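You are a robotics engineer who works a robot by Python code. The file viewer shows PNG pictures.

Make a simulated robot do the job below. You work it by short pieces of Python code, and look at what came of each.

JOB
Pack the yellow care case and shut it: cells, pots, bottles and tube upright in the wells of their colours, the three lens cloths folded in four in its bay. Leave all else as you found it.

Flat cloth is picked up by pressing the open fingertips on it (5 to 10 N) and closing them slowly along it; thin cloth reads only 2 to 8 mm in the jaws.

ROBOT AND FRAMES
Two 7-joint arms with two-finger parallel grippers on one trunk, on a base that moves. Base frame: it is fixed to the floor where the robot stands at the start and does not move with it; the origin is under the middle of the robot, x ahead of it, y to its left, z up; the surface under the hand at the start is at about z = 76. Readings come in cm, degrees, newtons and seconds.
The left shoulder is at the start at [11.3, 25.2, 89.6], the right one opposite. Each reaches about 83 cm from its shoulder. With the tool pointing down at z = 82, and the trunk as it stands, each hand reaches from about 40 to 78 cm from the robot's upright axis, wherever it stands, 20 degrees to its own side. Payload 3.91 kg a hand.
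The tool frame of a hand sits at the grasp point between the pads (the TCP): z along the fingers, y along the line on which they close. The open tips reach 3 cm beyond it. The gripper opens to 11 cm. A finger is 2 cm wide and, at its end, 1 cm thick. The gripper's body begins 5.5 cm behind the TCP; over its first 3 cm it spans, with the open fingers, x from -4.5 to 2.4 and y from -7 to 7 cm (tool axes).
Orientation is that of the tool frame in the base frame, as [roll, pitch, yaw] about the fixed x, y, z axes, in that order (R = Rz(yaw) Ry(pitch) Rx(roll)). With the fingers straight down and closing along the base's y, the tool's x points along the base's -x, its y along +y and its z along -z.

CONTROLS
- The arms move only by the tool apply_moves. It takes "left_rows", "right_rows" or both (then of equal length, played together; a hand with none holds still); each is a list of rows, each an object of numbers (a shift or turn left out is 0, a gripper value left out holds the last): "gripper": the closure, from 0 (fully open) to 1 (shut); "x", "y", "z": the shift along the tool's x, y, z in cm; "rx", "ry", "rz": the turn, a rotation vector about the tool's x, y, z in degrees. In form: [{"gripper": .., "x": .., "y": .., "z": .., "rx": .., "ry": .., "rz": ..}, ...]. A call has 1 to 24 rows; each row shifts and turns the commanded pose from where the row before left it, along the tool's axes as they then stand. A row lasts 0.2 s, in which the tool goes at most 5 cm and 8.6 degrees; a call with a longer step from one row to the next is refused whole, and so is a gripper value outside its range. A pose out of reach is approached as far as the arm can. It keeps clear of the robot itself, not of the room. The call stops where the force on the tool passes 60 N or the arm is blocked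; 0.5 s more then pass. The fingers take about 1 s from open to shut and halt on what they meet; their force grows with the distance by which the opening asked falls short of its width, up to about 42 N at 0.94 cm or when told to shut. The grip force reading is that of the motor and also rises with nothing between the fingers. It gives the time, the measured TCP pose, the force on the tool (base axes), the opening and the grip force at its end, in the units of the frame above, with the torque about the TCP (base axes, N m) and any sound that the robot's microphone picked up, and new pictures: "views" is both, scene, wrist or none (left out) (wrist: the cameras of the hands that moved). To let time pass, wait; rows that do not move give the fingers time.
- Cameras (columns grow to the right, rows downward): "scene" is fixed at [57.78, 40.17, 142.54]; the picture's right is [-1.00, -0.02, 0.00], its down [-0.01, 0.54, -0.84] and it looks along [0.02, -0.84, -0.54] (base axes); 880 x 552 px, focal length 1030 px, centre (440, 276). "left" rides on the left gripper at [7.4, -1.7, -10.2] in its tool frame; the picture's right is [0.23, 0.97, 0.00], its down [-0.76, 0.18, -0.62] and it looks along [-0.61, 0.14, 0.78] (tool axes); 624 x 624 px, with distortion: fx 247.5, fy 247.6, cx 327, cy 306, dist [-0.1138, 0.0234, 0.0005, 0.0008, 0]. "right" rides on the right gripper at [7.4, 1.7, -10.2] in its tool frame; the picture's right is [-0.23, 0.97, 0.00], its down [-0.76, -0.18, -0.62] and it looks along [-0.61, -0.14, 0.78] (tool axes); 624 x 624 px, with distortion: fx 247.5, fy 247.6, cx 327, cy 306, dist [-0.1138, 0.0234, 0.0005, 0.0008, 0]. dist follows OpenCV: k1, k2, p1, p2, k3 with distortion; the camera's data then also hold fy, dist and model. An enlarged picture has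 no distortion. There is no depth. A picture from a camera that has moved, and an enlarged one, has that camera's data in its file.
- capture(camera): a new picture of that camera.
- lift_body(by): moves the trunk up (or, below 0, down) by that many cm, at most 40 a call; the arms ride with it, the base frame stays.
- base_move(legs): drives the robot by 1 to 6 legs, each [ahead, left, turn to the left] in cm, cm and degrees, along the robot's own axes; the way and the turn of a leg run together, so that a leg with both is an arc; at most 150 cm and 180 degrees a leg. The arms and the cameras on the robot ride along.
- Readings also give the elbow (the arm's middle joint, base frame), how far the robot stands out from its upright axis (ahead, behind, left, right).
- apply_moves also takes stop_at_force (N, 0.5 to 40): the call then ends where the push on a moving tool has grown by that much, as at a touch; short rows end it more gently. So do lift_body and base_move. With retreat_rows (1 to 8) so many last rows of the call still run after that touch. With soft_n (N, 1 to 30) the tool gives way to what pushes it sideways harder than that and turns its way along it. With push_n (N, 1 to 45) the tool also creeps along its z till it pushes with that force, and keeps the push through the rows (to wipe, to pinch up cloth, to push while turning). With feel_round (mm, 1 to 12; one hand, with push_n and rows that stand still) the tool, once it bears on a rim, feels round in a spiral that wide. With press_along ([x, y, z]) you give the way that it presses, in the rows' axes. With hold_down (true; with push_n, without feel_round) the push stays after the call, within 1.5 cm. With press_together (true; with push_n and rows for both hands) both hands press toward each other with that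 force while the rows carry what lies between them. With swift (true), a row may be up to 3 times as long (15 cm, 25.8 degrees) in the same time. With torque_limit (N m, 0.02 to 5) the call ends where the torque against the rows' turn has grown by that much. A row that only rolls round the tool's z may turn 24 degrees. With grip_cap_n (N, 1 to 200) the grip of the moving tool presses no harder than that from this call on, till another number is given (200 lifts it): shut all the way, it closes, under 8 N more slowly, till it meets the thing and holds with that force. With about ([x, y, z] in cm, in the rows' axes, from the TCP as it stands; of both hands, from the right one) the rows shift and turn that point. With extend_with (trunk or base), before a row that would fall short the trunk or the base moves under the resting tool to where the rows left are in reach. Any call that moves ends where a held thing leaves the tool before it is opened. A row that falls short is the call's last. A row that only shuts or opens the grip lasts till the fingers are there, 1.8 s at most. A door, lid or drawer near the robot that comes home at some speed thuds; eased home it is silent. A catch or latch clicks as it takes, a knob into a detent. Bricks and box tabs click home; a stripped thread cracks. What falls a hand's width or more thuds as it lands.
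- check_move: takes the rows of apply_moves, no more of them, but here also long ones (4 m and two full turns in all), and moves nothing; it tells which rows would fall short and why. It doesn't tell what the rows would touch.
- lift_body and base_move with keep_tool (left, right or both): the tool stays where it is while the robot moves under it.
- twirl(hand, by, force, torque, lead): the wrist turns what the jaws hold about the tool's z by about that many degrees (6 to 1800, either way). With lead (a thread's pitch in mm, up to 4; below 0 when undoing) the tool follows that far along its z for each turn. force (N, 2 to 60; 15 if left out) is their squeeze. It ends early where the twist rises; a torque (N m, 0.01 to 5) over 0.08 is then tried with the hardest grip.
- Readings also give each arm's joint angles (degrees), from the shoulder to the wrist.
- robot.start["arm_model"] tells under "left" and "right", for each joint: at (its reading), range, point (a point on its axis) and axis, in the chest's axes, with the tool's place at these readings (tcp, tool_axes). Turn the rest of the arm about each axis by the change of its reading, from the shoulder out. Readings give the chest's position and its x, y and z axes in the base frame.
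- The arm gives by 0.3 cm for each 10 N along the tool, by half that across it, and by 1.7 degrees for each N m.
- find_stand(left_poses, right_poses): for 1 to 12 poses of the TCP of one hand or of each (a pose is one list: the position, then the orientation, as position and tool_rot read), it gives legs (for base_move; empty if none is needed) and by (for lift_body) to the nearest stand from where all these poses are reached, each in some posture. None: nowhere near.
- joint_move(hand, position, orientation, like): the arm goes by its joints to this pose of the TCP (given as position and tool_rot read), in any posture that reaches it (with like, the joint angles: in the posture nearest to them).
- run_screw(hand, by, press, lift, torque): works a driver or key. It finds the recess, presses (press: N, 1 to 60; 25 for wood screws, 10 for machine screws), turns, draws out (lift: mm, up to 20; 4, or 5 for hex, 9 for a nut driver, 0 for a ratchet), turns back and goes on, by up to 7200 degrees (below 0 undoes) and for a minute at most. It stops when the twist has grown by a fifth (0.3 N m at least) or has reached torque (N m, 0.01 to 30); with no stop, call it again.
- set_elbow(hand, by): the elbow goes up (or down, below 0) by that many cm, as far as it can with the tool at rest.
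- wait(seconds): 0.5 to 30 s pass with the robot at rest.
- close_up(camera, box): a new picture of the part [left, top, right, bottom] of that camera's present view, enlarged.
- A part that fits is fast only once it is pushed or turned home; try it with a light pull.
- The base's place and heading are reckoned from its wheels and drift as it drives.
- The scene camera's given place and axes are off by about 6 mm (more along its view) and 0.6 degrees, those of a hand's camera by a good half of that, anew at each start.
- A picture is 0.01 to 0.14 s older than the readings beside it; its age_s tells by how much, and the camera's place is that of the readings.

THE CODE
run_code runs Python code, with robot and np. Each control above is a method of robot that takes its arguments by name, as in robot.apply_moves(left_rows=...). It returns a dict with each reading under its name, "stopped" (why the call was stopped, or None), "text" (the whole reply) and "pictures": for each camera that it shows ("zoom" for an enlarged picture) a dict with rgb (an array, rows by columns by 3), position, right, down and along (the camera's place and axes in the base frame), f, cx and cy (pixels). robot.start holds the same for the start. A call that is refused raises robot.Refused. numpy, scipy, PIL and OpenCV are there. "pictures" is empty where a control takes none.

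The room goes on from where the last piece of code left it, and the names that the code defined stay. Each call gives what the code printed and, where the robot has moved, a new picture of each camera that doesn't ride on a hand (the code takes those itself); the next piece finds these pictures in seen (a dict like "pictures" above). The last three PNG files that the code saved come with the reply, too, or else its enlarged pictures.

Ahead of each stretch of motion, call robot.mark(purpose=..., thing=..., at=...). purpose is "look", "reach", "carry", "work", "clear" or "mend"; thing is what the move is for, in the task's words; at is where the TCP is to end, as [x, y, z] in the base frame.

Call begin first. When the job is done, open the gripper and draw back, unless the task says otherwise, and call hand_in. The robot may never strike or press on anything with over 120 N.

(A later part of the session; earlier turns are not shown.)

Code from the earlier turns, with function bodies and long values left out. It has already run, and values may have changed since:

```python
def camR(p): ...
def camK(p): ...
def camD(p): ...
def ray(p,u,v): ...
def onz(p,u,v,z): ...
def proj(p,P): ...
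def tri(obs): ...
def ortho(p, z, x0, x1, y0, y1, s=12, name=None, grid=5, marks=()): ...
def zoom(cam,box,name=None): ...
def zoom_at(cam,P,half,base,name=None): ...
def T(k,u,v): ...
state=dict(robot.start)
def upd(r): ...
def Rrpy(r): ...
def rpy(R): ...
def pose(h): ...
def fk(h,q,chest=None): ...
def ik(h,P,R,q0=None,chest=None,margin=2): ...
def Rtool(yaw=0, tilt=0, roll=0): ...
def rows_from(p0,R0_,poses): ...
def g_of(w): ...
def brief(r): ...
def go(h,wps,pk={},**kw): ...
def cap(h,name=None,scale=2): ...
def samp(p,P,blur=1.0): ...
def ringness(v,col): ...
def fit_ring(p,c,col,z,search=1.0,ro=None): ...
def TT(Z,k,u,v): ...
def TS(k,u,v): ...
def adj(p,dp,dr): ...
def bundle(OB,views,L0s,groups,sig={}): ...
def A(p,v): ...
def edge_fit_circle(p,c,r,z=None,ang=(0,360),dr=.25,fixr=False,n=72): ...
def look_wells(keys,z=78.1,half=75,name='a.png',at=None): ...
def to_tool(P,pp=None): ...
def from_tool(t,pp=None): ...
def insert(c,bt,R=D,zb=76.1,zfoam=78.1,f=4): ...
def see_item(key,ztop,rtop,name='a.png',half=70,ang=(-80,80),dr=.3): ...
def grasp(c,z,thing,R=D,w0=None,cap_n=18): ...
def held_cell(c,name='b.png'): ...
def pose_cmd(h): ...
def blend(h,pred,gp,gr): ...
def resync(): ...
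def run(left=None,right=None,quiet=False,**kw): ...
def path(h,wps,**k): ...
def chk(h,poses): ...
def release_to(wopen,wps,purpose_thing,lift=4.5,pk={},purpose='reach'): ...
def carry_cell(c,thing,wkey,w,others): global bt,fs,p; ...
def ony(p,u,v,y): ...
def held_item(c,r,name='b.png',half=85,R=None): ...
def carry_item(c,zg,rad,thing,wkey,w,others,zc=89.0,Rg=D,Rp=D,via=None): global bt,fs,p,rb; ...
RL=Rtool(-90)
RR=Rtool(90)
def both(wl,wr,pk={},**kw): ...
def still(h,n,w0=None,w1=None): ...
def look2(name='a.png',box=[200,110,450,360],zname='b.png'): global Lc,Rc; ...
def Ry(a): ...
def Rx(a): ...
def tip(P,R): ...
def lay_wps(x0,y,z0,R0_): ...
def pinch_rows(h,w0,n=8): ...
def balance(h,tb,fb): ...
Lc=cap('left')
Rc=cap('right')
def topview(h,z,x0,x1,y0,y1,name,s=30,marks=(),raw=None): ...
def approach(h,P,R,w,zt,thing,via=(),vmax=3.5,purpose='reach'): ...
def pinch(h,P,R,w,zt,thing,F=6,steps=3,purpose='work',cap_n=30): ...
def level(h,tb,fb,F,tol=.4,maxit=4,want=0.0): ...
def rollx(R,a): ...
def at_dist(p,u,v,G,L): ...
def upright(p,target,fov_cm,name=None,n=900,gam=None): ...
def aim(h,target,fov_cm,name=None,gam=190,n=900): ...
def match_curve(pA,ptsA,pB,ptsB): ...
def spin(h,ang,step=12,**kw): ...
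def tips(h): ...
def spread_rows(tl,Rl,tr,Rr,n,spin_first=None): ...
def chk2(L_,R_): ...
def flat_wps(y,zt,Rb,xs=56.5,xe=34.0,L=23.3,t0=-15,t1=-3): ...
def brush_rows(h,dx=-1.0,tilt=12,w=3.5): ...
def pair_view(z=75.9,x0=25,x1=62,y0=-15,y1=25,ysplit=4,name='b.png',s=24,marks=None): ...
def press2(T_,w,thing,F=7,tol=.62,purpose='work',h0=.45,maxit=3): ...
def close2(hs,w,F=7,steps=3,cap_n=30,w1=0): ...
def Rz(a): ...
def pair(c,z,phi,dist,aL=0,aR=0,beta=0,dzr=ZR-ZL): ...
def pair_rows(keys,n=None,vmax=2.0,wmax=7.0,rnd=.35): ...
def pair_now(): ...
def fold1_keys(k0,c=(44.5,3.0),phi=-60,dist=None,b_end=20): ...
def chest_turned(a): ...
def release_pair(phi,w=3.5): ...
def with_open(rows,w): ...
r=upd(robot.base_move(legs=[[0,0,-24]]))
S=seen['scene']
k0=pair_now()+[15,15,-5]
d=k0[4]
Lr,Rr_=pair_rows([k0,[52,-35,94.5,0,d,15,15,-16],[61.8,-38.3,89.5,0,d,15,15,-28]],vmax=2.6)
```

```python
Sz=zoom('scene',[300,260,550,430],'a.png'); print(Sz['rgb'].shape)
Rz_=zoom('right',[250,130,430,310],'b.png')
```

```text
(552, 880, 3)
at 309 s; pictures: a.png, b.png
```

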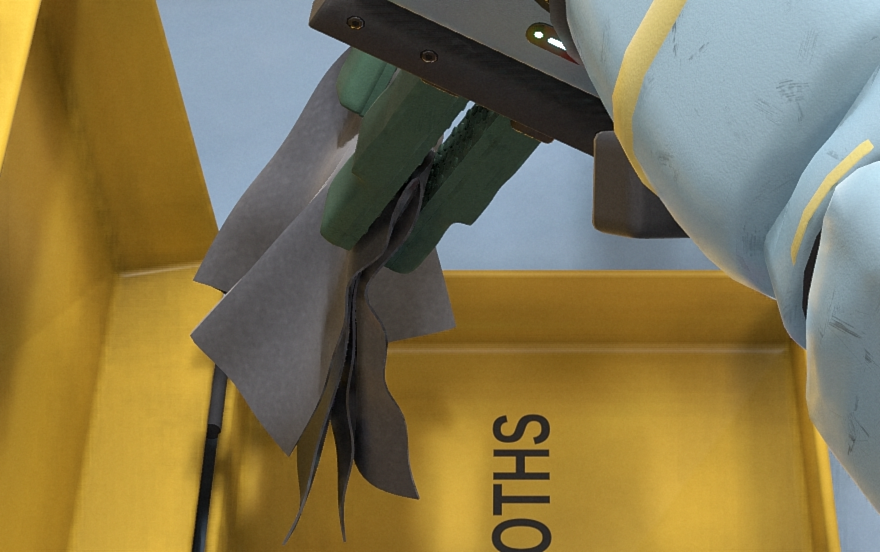

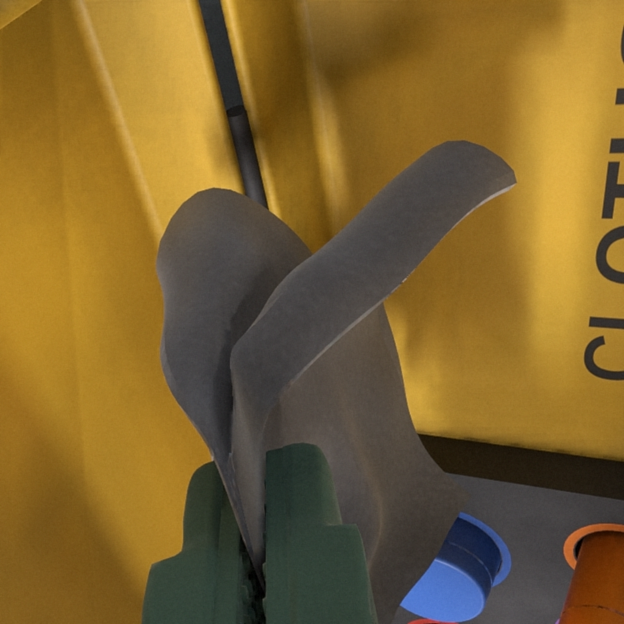

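```python
Sa=A(Sz,'S')
print('-x tube',tri([(Sa,455,327),(Rz_,515,182)]))
print('+x tube',tri([(Sa,195,278),(Rz_,205,190)]))
Lz=zoom('left',[250,130,430,310],'b.png')
for nm,(u,v) in dict(c1=(286,543),c2=(344,543),c3=(418,498),c4=(291,455),c5=(191,335)).items(): print(nm,[np.round(ony(Sa,u,v,y),1) for y in(-33,-35,-37)])
```

```text
-x tube (array([ 59.73356038, -42.82848408,  80.30909617]), [0.25, 0.25])
+x tube (array([ 67.47330489, -43.25903783,  81.4571811 ]), [0.7, 0.7])
c1 [array([ 64.6, -33. ,  79.9]), array([ 64.8, -35. ,  78.3]), array([ 65. , -37. ,  76.6])]
c2 [array([ 63., -33.,  80.]), array([ 63.1, -35. ,  78.3]), array([ 63.3, -37. ,  76.6])]
c3 [array([ 60.8, -33. ,  81.6]), array([ 60.9, -35. ,  80. ]), array([ 61. , -37. ,  78.3])]
c4 [array([ 64.4, -33. ,  83.2]), array([ 64.6, -35. ,  81.6]), array([ 64.8, -37. ,  80. ])]
c5 [array([ 67. , -33. ,  87.4]), array([ 67.3, -35. ,  85.9]), array([ 67.5, -37. ,  84.4])]
at 309 s; pictures: b.png
```

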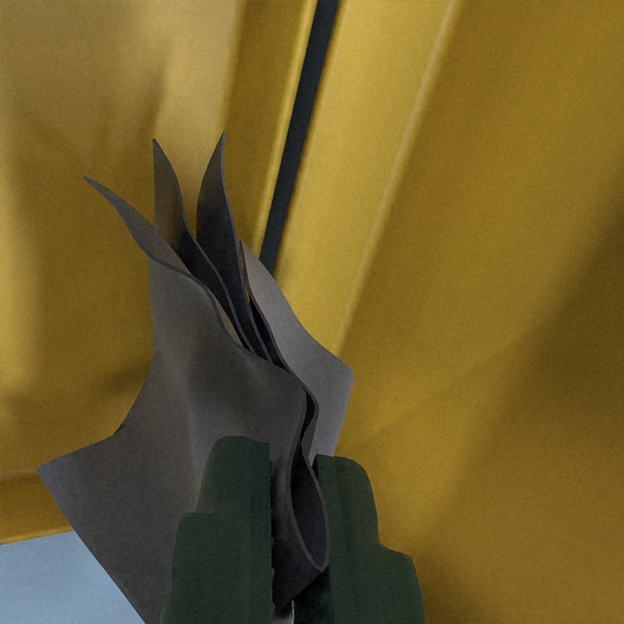

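```python
for nm,(u,v),(a,b) in (('c1',(286,543),(224,131)),('c2',(344,543),(154,139)),('c3',(418,498),(84,178)),('c4',(291,455),(241,240)),('c5',(191,335),(354,375)),('c6',(455,327),(37,468))):
    X,e=tri([(Sa,u,v),(Lz,a,b)]); print(nm,np.round(X,1),e)
```

```text
c1 [ 64.6 -33.3  79.7] [0.04, 0.04]
c2 [ 63.  -33.7  79.4] [0.04, 0.04]
c3 [ 60.8 -33.8  81. ] [0.06, 0.06]
c4 [ 64.6 -34.9  81.7] [0.01, 0.01]
c5 [ 67.6 -37.5  84. ] [0.01, 0.01]
c6 [ 60.  -43.8  79.6] [0.01, 0.01]
at 309 s; pictures: none, as the robot has not moved
```

```python
print(proj(Sa,[Lc['position'],Rc['position']]),Lc['position'],Rc['position'])
d=6.7
KB=[[63.6,-38.3,87.2,0,d,15,15,-50],[63.3,-38.3,85.3,0,d,15,15,-50],[60.0,-38.3,82.2,0,d,15,15,-44],[55.0,-38.3,77.7,0,d,15,15,-32]]
for k in KB:
    for h,(P,R) in zip(('left','right'),pair(k[:2],*k[2:])):
        q,e=ik(h,P,R); c=P+R@np.array([7.4,-1.7 if h=='left' else 1.7,-10.2])
        body=np.array([P+R@np.array([a,b,-5.5]) for a in(-4.5,2.4) for b in(-7,7)])
        print(k[:3],h[0],round(e,2),np.round(q).astype(int).tolist(),'cam',np.round(c,1),'body low',np.round(body[body[:,2].argmin()],1))
Lr,Rr_=pair_rows([pair_now()+[15,15,-28]]+KB,vmax=1.4); print(len(Lr),chk2(Lr,Rr_))
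```

```text
[[ 641.82314423  182.81068677]
 [ 611.76684053 -315.41775622]] [ 55.03 -24.54  98.25] [ 55.2  -52.26  97.93]
[63.6, -38.3, 87.2] l 0.0 [123, -3, -99, 65, 42, -72, 8] cam [ 54.2 -24.4  92.9] body low [ 53.3 -30.4  86.7]
[63.6, -38.3, 87.2] r 0.0 [111, 32, -77, 73, 84, -42, -85] cam [ 54.2 -52.2  92.5] body low [ 53.3 -46.2  86.4]
[63.3, -38.3, 85.3] l 0.0 [121, -4, -100, 64, 40, -71, 9] cam [ 53.9 -24.4  91. ] body low [ 53.  -30.4  84.8]
[63.3, -38.3, 85.3] r 0.0 [110, 33, -80, 73, 85, -38, -85] cam [ 53.9 -52.2  90.6] body low [ 53.  -46.2  84.5]
[60.0, -38.3, 82.2] l 0.0 [119, -4, -99, 67, 43, -73, 11] cam [ 51.3 -24.4  88.8] body low [ 49.7 -30.4  82.8]
[60.0, -38.3, 82.2] r 0.0 [110, 36, -82, 78, 84, -42, -81] cam [ 51.3 -52.2  88.5] body low [ 49.7 -46.2  82.5]
[55.0, -38.3, 77.7] l 0.0 [115, -4, -96, 69, 50, -73, 12] cam [ 47.8 -24.4  86. ] body low [ 45.  -30.4  80.4]
[55.0, -38.3, 77.7] r 0.0 [109, 38, -86, 81, 87, -50, -79] cam [ 47.8 -52.2  85.7] body low [ 45.  -46.2  80.1]
15 every row is in reach
at 309 s; pictures: scene
```

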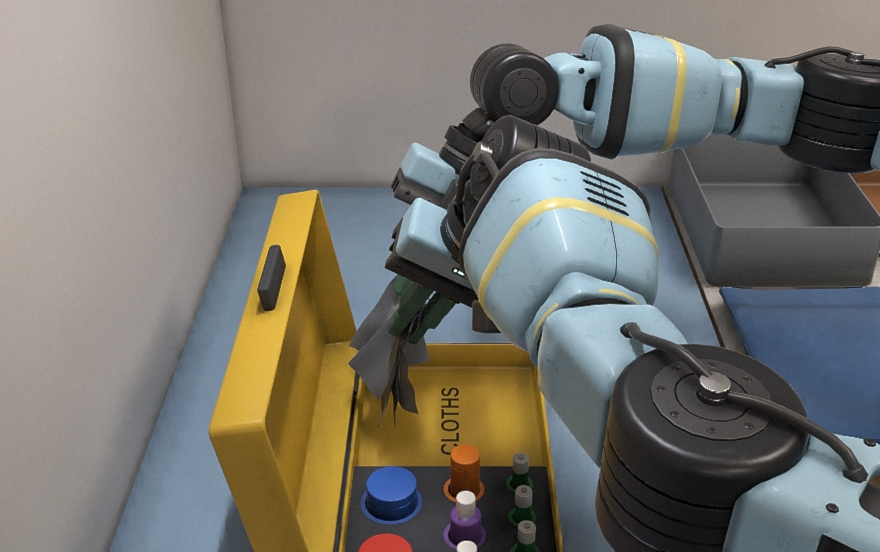

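```python
Lr,Rr_=pair_rows([pair_now()+[15,15,-28],[63.8,-38.3,86.8,0,d,15,15,-50]],vmax=1.4,wmax=5)
robot.mark(purpose='carry',thing='grey lens cloth, folded in four, into the bay',at=list(Lr[-1][0]))
run(left=Lr,right=Rr_)
Sz=zoom('scene',[300,290,550,460],'a.png'); Sa=A(Sz,'S')
Lz,Rz_=look2('c.png',[220,110,440,330],'b.png')
```

```text
t=311.1 stopped=None
l p=[61.49, -34.2, 88.66] rot=[129.0, 9.7, 78.4] F=[-1.7, -0.1, 0.2] w=0.34 gf=7.9 q=[123, -4, -99, 64, 42, -71, 8]
r p=[61.56, -42.46, 88.35] rot=[-128.8, 9.8, -78.1] F=[1.1, -0.3, -0.5] w=0.26 gf=41.9 q=[112, 32, -79, 72, 86, -40, -86]
left joints allow a turn about the tool's z of: [170.0, -200.0]
right joints allow a turn about the tool's z of: [260.0, -80.0]
at 311 s; pictures: scene, a.png, c.png, b.png
```

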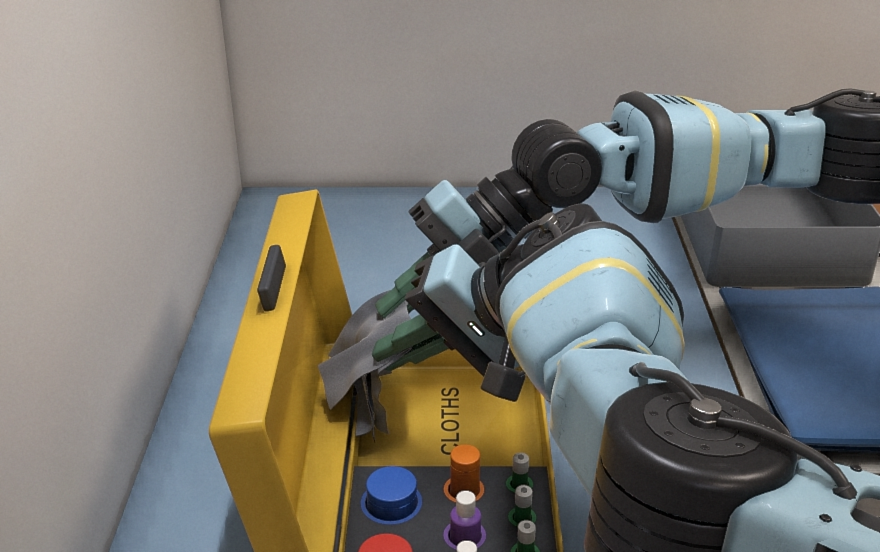

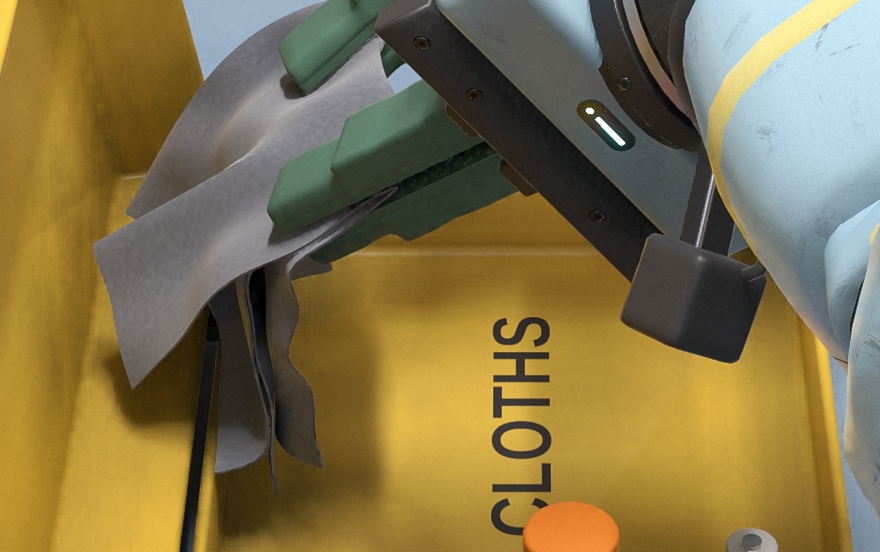

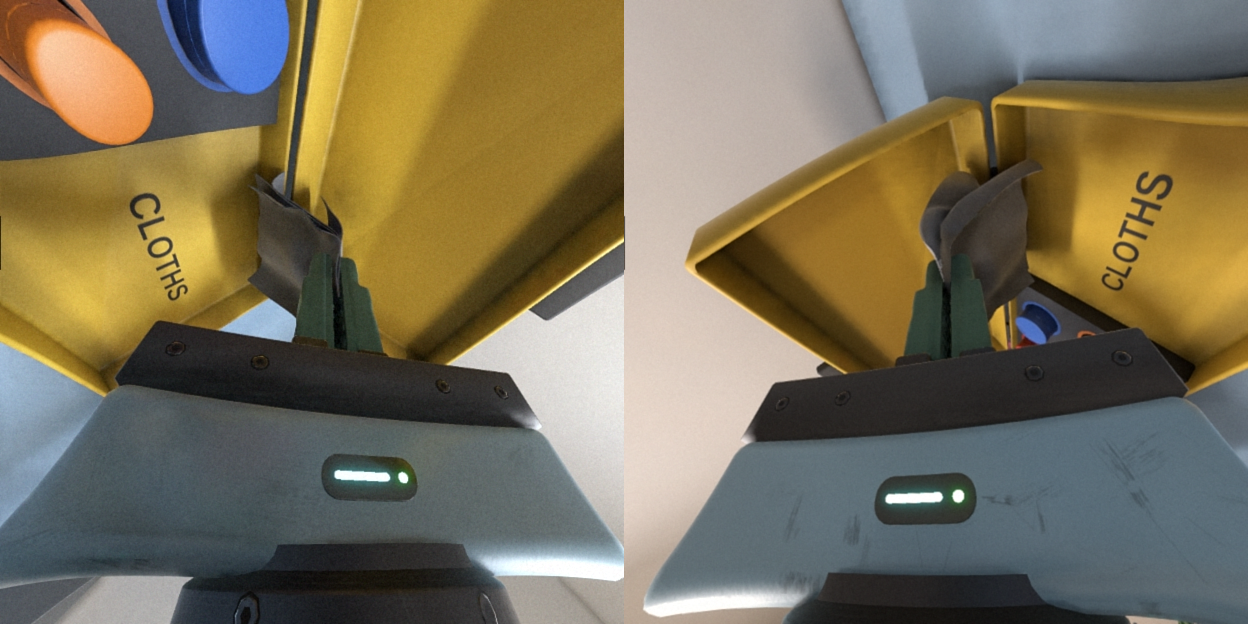

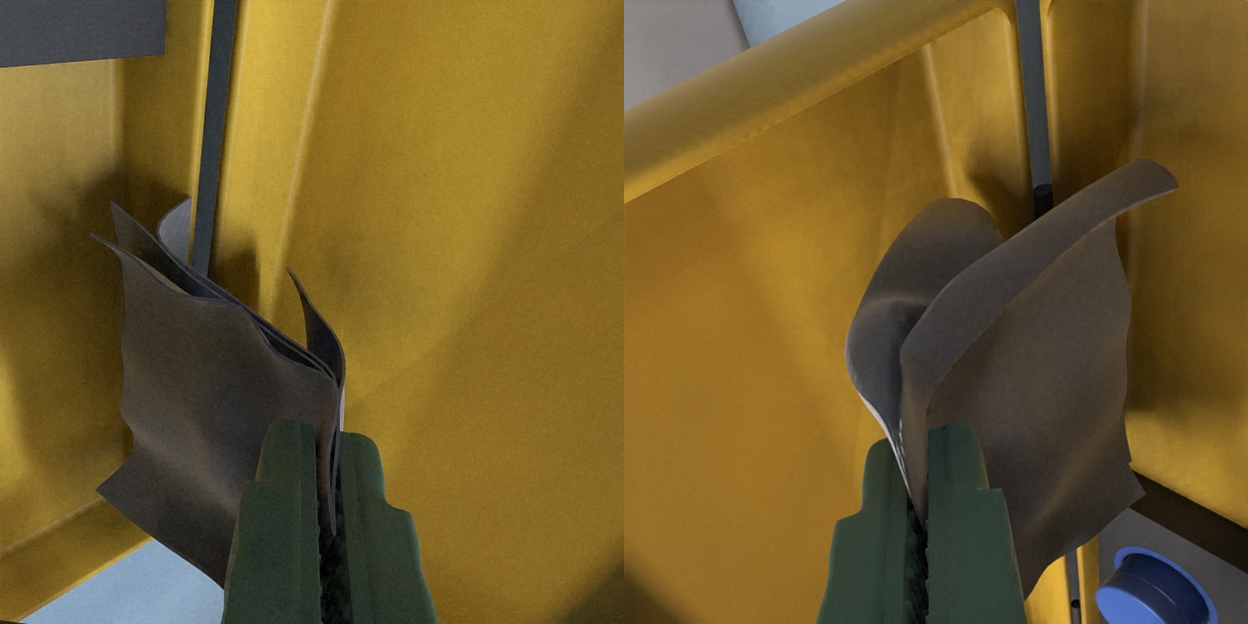

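```python
KB=[[63.2,-38.3,85.0,0,d,15,15,-50],[59.8,-38.3,81.8,0,d,15,15,-45],[55.2,-38.3,77.8,0,d,15,15,-36]]
Lr,Rr_=pair_rows([pair_now()+[15,15,-50]]+KB,vmax=1.3,wmax=5)
robot.mark(purpose='carry',thing='grey lens cloth, folded in four, into the bay',at=list(Lr[-1][0]))
run(left=Lr,right=Rr_)
Sz=zoom('scene',[330,320,580,490],'a.png'); Sa=A(Sz,'S')
Lz,Rz_=look2('c.png',[180,110,480,410],'b.png')
```

```text
t=314.4 stopped=None
l p=[53.49, -34.2, 80.16] rot=[143.1, 12.1, 81.2] F=[-1.2, -0.9, 0.6] w=0.34 gf=8.5 q=[115, -4, -98, 70, 46, -74, 14]
r p=[53.49, -42.5, 79.83] rot=[-143.0, 11.9, -81.1] F=[1.4, -0.6, -0.3] w=0.26 gf=42.3 q=[109, 40, -86, 84, 84, -45, -78]
left joints allow a turn about the tool's z of: [190.0, -190.0]
right joints allow a turn about the tool's z of: [250.0, -90.0]
at 314 s; pictures: scene, a.png, c.png, b.png
```

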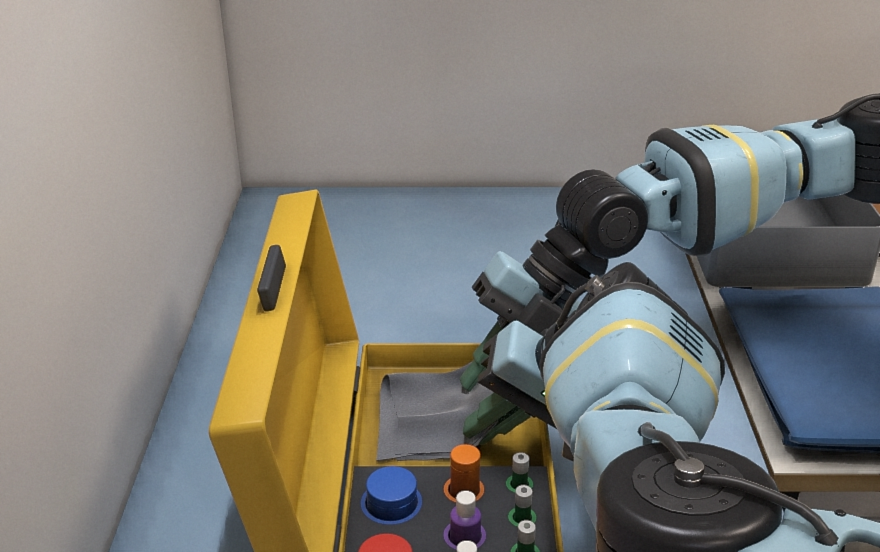

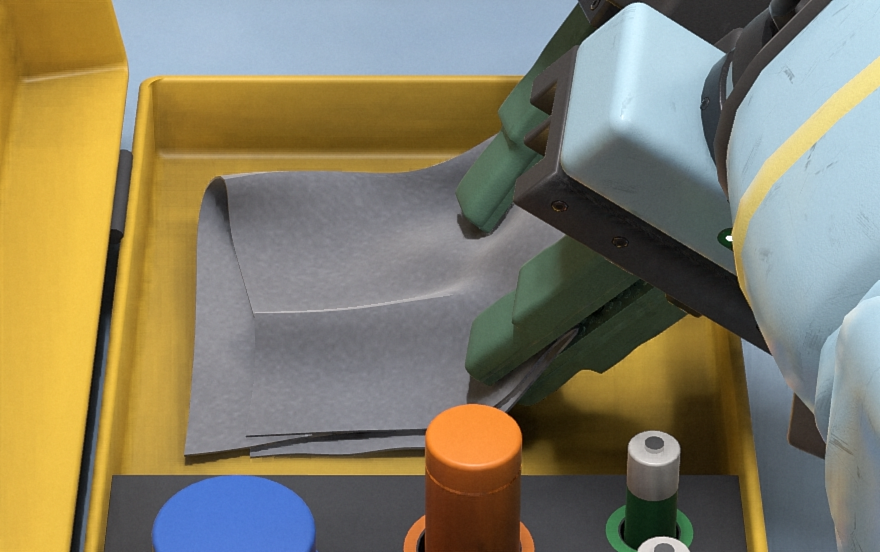

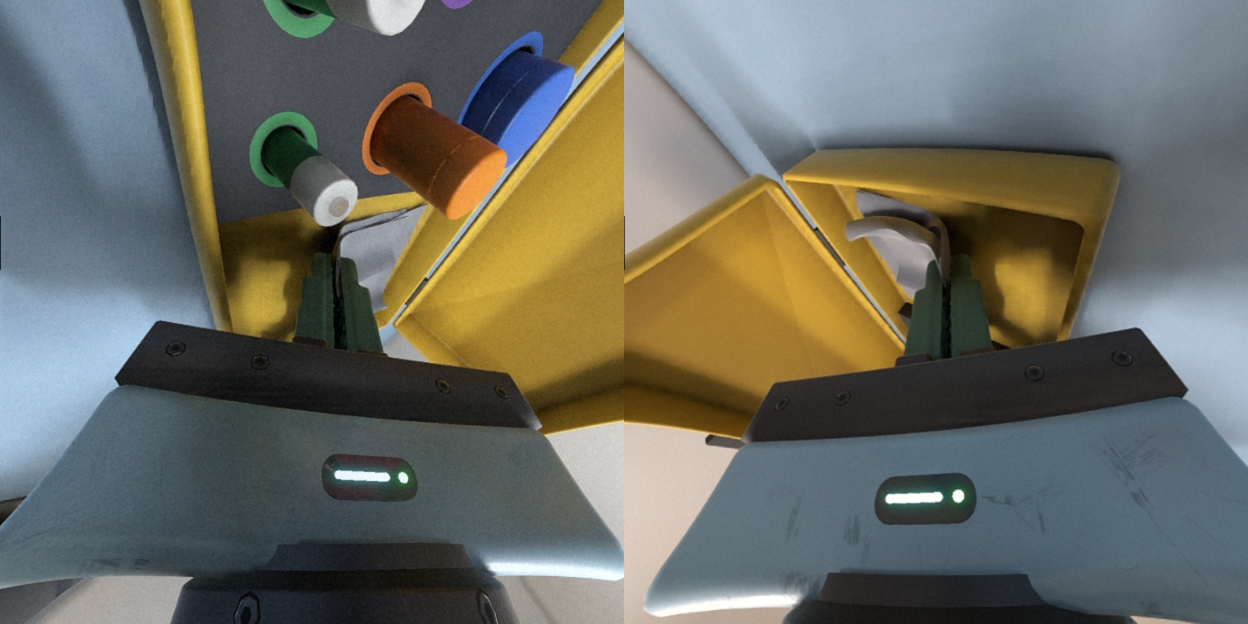

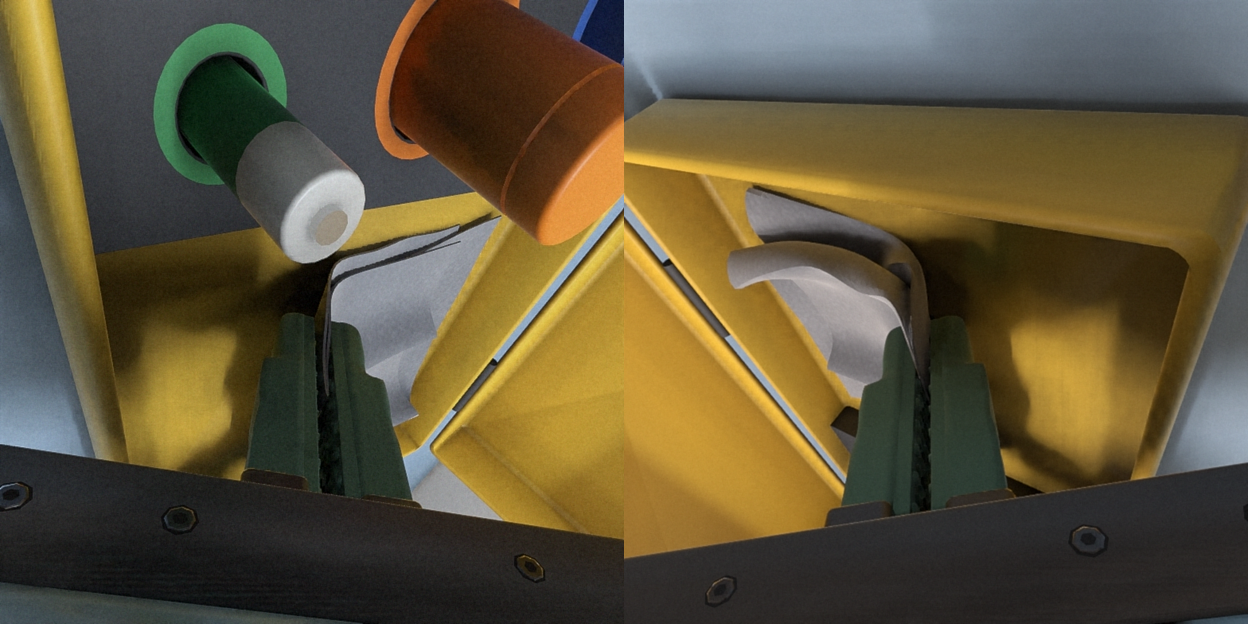

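```python
def bay_release(x0,z0,b0,y=-38.3,d=6.7,w=2.6):
    Lr,Rr_=[],[]
    for dx,dz,b,ww in((-.2,.2,b0,1.3),(-.5,.55,b0,w),(-1.0,.9,b0+2,w),(-1.7,1.5,b0+4,w),(-2.4,2.5,b0+7,w),(-3.0,4.0,b0+10,w),(-3.6,6.0,b0+13,w),(-4.2,8.2,b0+16,w),(-4.5,9.2,b0+17,w)):
        a,b_=pair([x0+dx,y],z0+dz,0,d,15,15,b); Lr.append(a+(g_of(ww),)); Rr_.append(b_+(g_of(ww),))
    return Lr,Rr_
Lr,Rr_=bay_release(55.2,77.8,-36)
robot.mark(purpose='clear',thing='grey lens cloth',at=list(Lr[-1][0]))
run(left=Lr,right=Rr_)
Sz=zoom('scene',[330,320,580,490],'a.png'); Sa=A(Sz,'S')
Lz,Rz_=look2('c.png',[200,80,560,440],'b.png')
```

```text
t=316.7 stopped=None
l p=[49.7, -34.13, 89.75] rot=[160.1, 14.2, 84.7] F=[-1.0, -1.1, 0.5] w=2.58 gf=0.1 q=[122, -3, -86, 72, 67, -82, 8]
r p=[49.73, -42.46, 89.44] rot=[-160.3, 14.2, -84.9] F=[1.0, -0.3, -0.3] w=2.62 gf=0.1 q=[121, 39, -84, 84, 96, -72, -74]
left joints allow a turn about the tool's z of: [180.0, -190.0]
right joints allow a turn about the tool's z of: [250.0, -90.0]
at 317 s; pictures: scene, a.png, c.png, b.png
```

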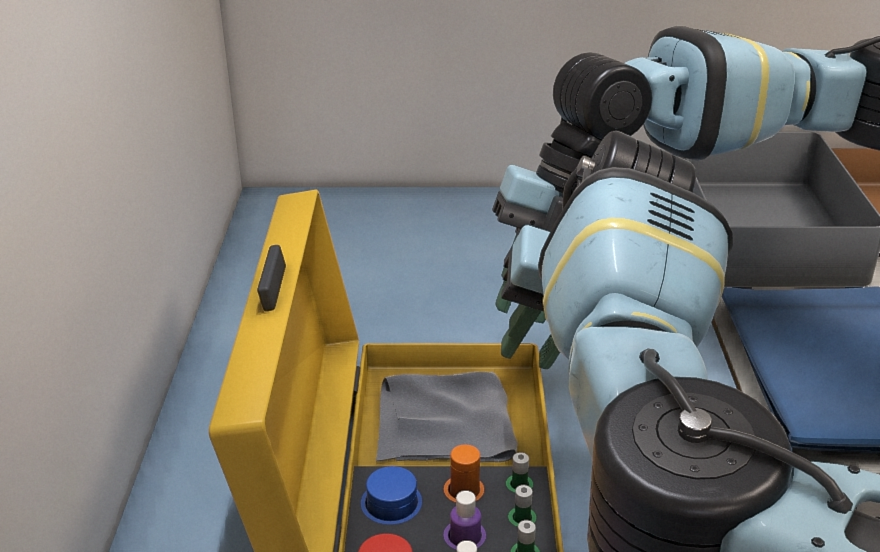

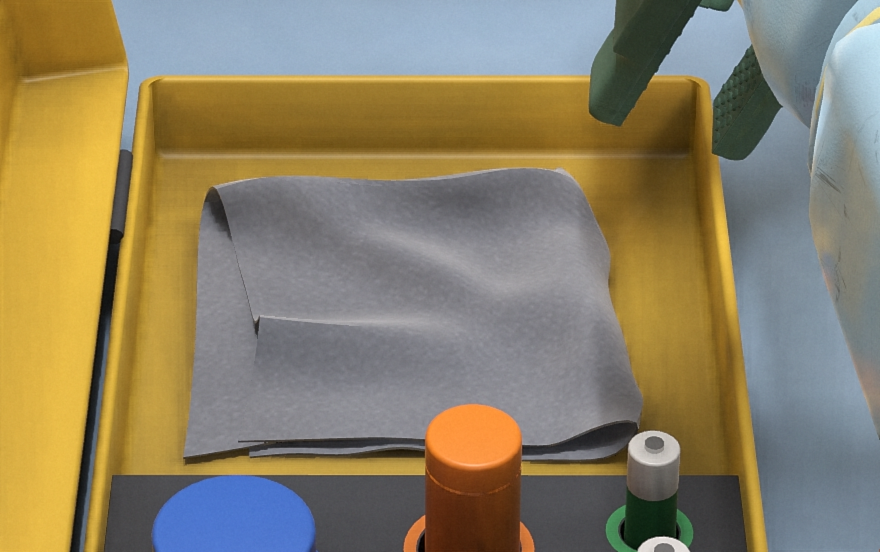

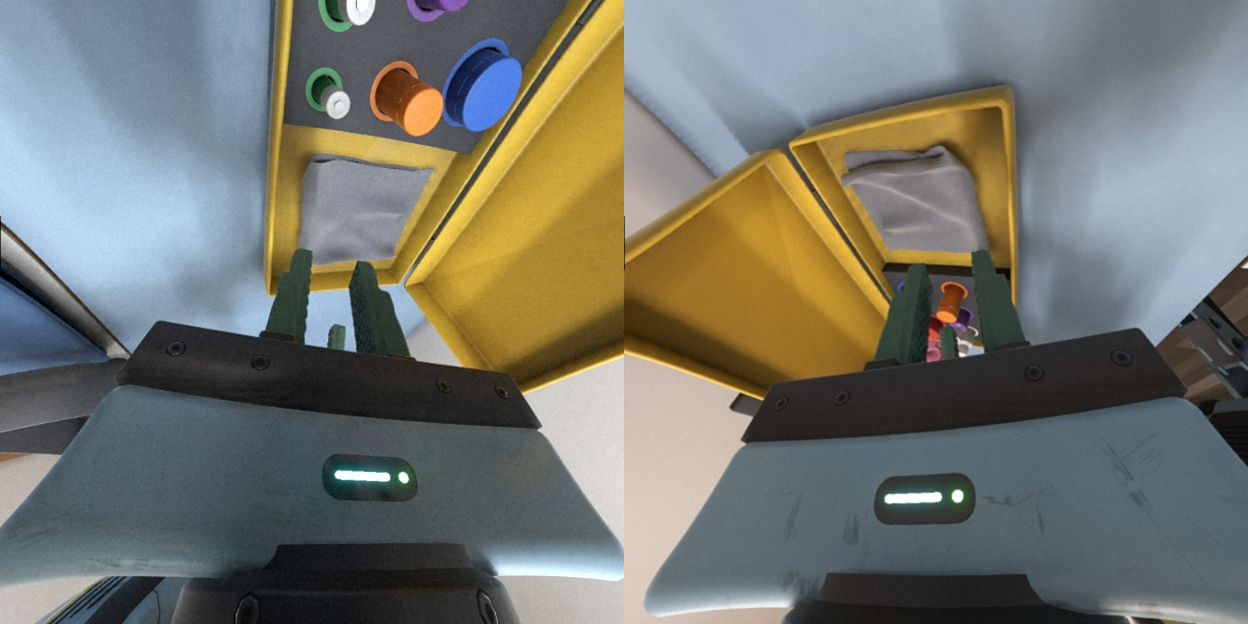

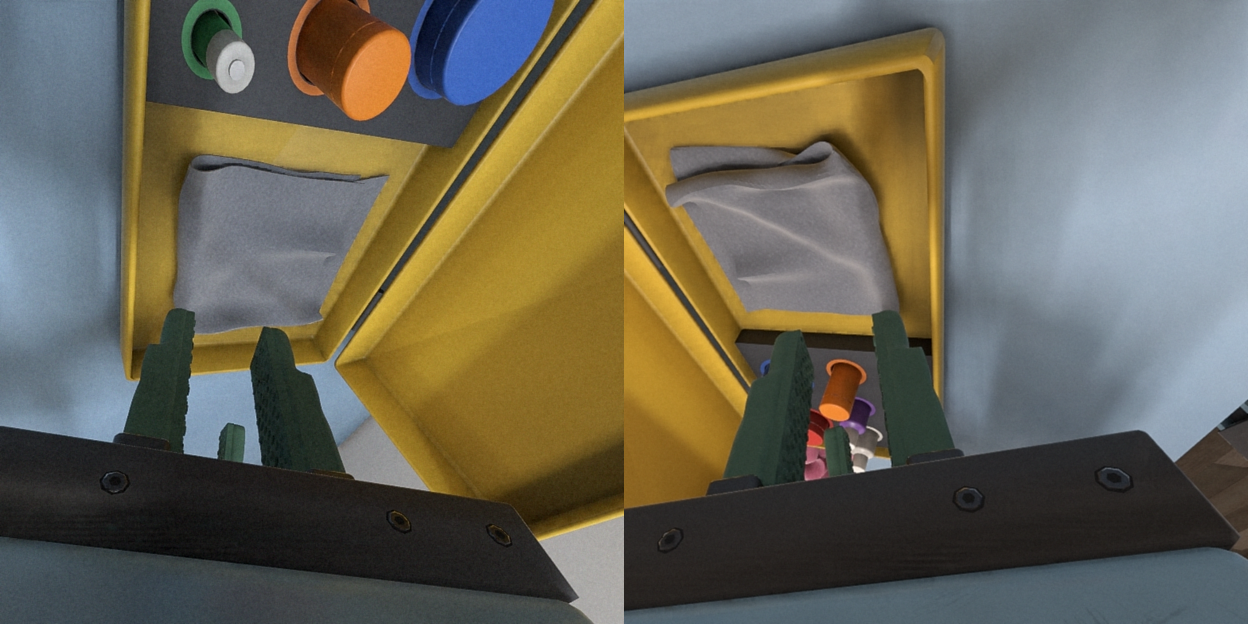

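```python
ortho(Sa,76.6,47,68,-49,-28,36,'a.png')
Rz2=zoom('right',[200,120,400,320],'b.png')
print(tri([(Sa,215,186),(Rz_,43,190)]),tri([(Sa,560,168),(Rz_,203,142)]))
```

```text
(array([ 64.39824585, -43.84760039,  77.243672  ]), [0.25, 0.25]) (array([ 53.41637954, -45.17958538,  77.16290585]), [0.12, 0.12])
at 317 s; pictures: a.png, b.png
```

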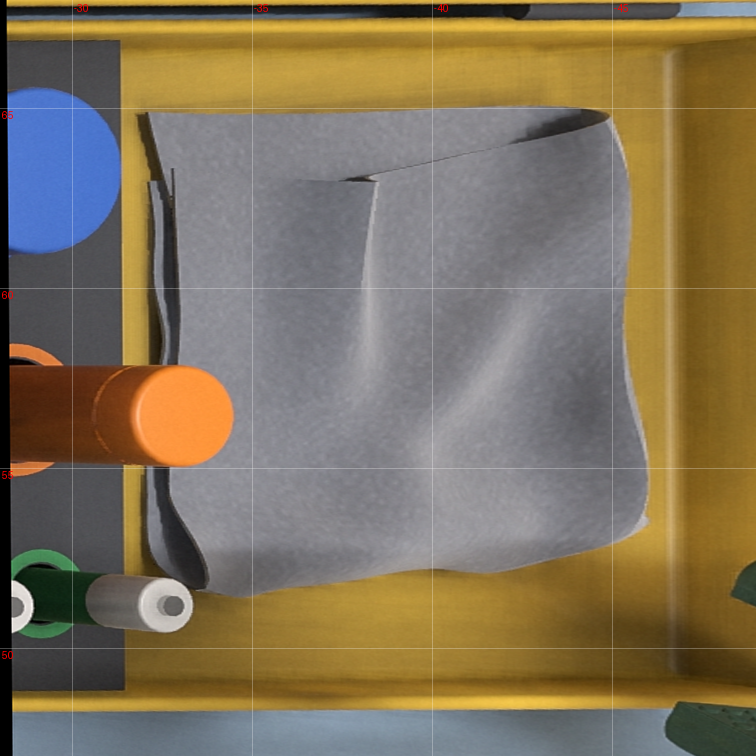

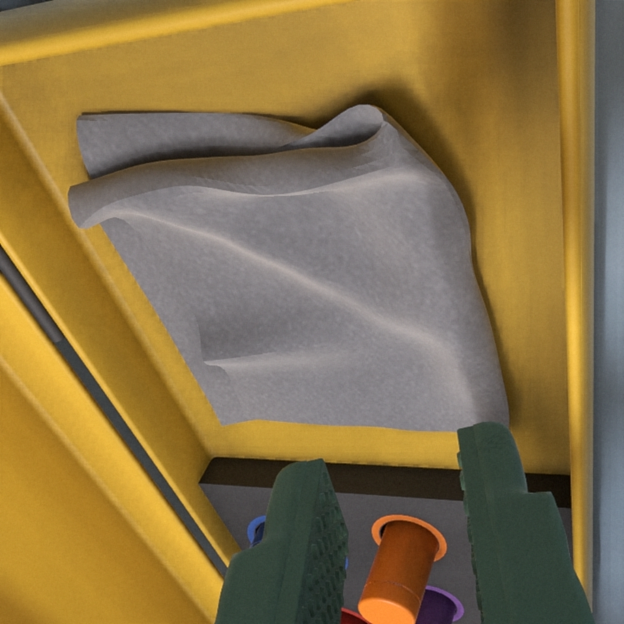

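```python
hd=state['robot x, y, heading'][2]; T=Rz(hd)
wl=[(np.array([48.5,-28,96.]),Ry(-8)@Rx(-8)@RL,None),(T@np.array([53,20,98.]),T@Ry(-8)@RL,3.8)]
wr=[(np.array([47.5,-39,96.]),Ry(-8)@Rx(8)@RR,None),(T@np.array([52,-4,98.]),T@Ry(-8)@RR,3.8)]
n=max(len(path('left',wl)),len(path('right',wr))); pl,pr=path('left',wl,n=n),path('right',wr,n=n)
print(n,chk2(pl,pr),[round(np.linalg.norm(a[0]-b[0]),1) for a,b in zip(pl,pr)])
```

```text
11 every row is in reach [np.float64(9.0), np.float64(10.5), np.float64(12.2), np.float64(14.0), np.float64(15.7), np.float64(17.3), np.float64(18.9), np.float64(20.6), np.float64(22.3), np.float64(23.5), np.float64(24.0)]
at 317 s; pictures: scene
```

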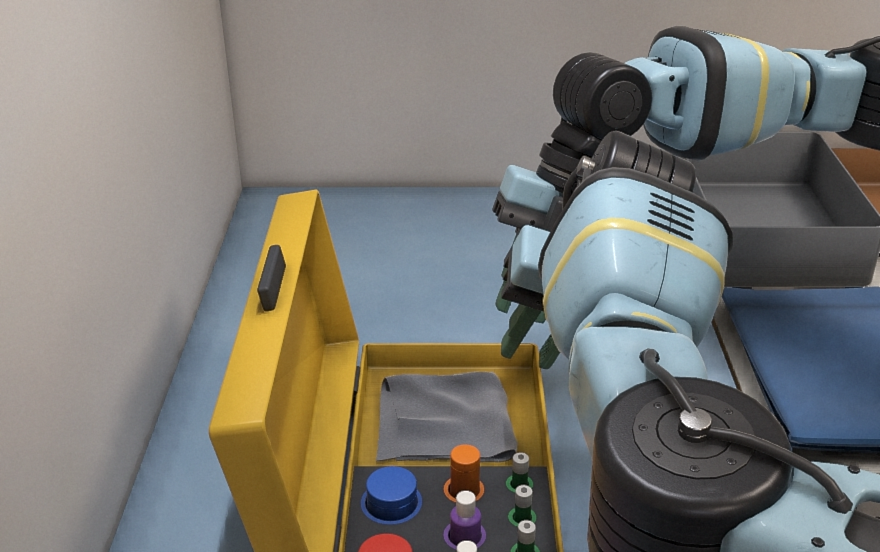

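```python
robot.mark(purpose='reach',thing='teal lens cloth',at=[53,20,98])
run(left=pl,right=pr,quiet=True)
r=upd(robot.base_move(legs=[[0,0,-hd-0.6]])); brief(r); resync()
print(state['robot x, y, heading'],state['chest position'])
look2('a.png',None)
l_=aim('left',[66,12,77],26,'b.png'); r_=aim('right',[66,12,77],26,'c.png')
```

```text
t=321.1 stopped=None
l p=[53.07, 19.87, 98.01] rot=[172.0, 0.1, 89.9] F=[-0.5, -1.2, 0.7] w=3.78 gf=0.1 q=[126, 41, -74, 103, 89, -103, -28]
r p=[52.01, -4.16, 98.02] rot=[-172.0, 0.1, -90.3] F=[0.7, -0.6, 0.2] w=3.72 gf=0.1 q=[139, 19, -90, 94, 98, -92, -14]
[-0.02, 0.19, 0.1] [6.2, -0.02, 106.23]
at 321 s; pictures: scene, a.png, b.png, c.png
```

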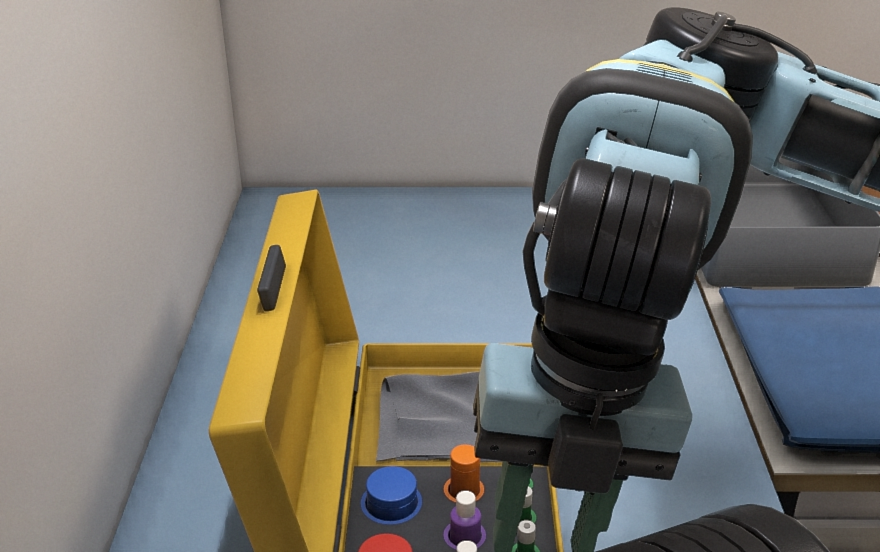

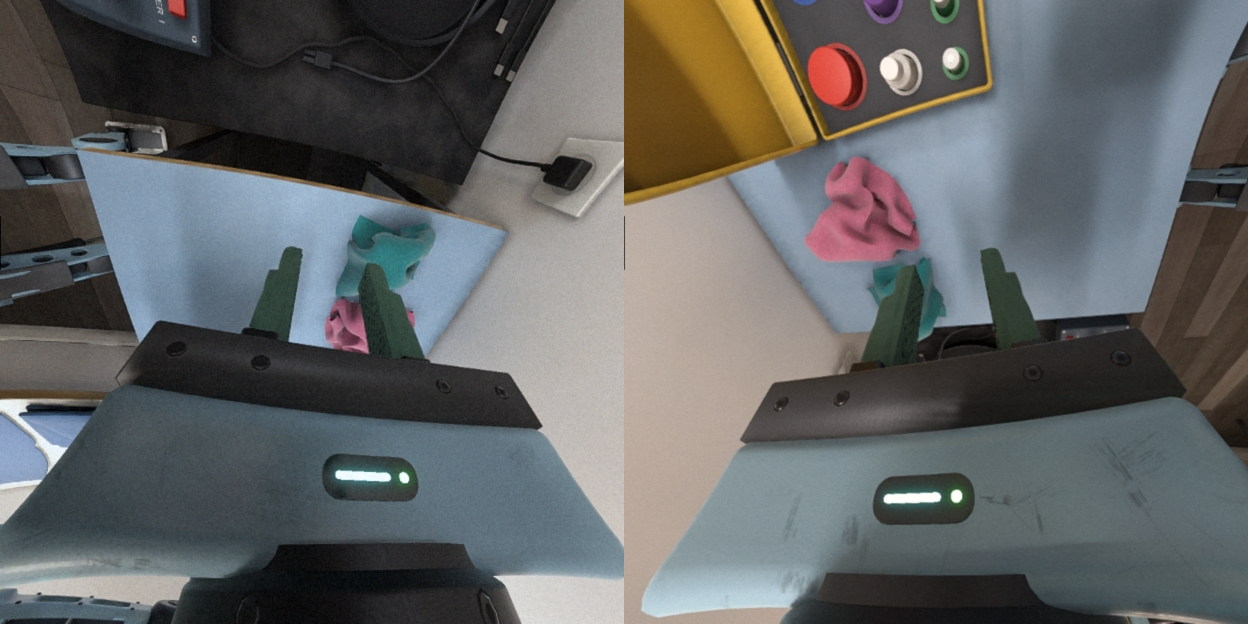

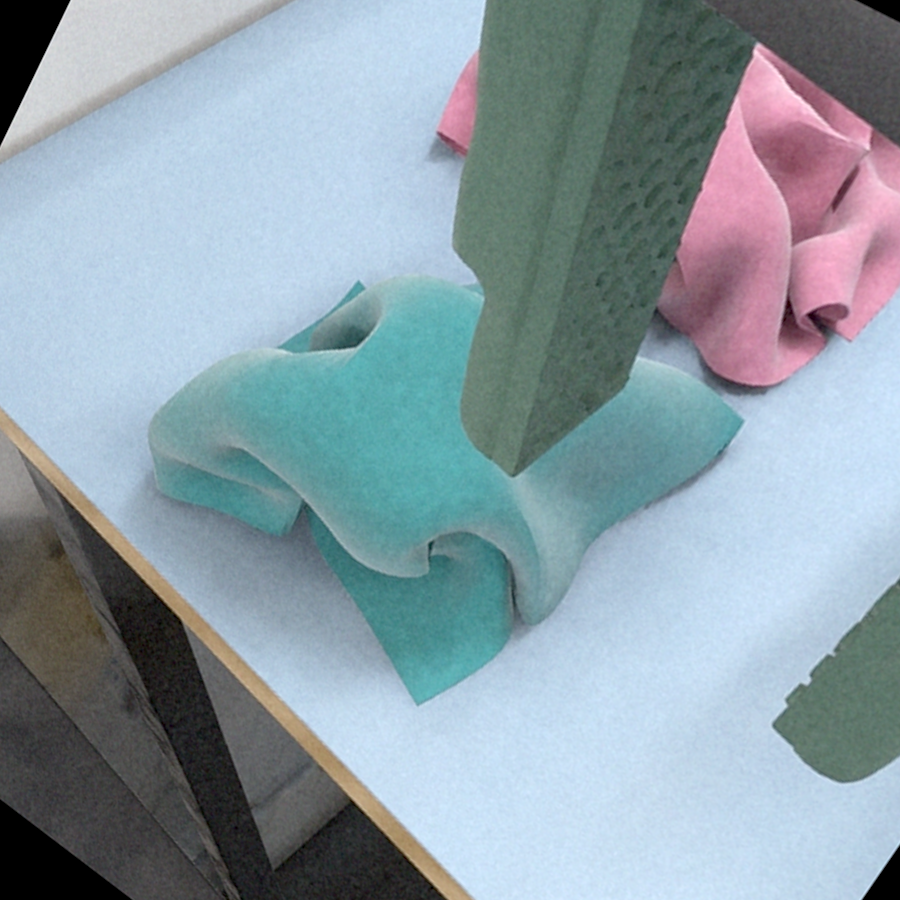

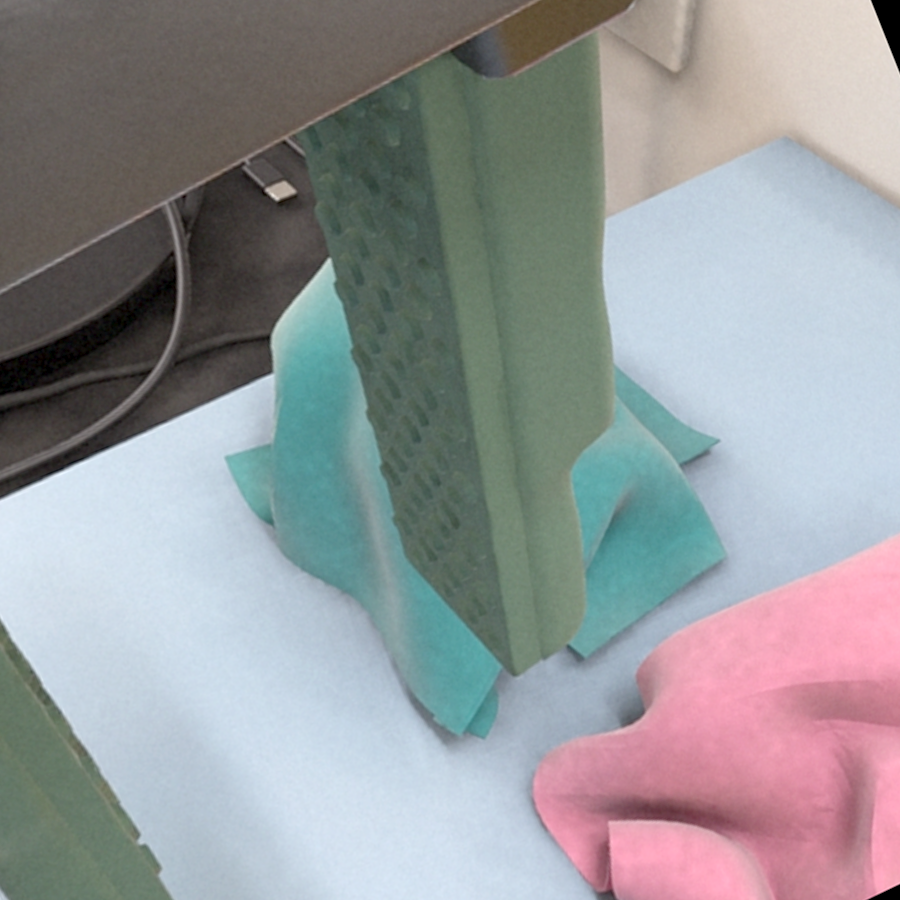

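```python
X,e=tri([(l_,418,704),(r_,226,457)]); print('teal corner',X,e, onz(l_,418,704,75.9))
print('edges',onz(l_,315,540,75.9),onz(l_,500,650,75.9),onz(l_,512,620,76.2))
print('c2',tri([(l_,745,421),(r_,487,737)]),'c3',tri([(l_,360,281),(r_,719,440)]))
p_=aim('right',[68,-3,77],24,'a.png')
topview('left',75.9,55,78,2,24,'b.png',s=40)
```

```text
teal corner [61.48576423 17.42890861 74.89762355] [0.05, 0.05] [61.18811229 17.72219018 75.9       ]
edges [66.92917434 16.42412829 75.9       ] [60.82483678 15.05015006 75.9       ] [61.13987221 14.29272017 76.2       ]
c2 (array([61.33190341,  4.1846481 , 75.93736517]), [0.15, 0.15]) c3 (array([73.79889882,  8.68386367, 75.50985304]), [0.07, 0.07])
at 321 s; pictures: a.png, b.png
```

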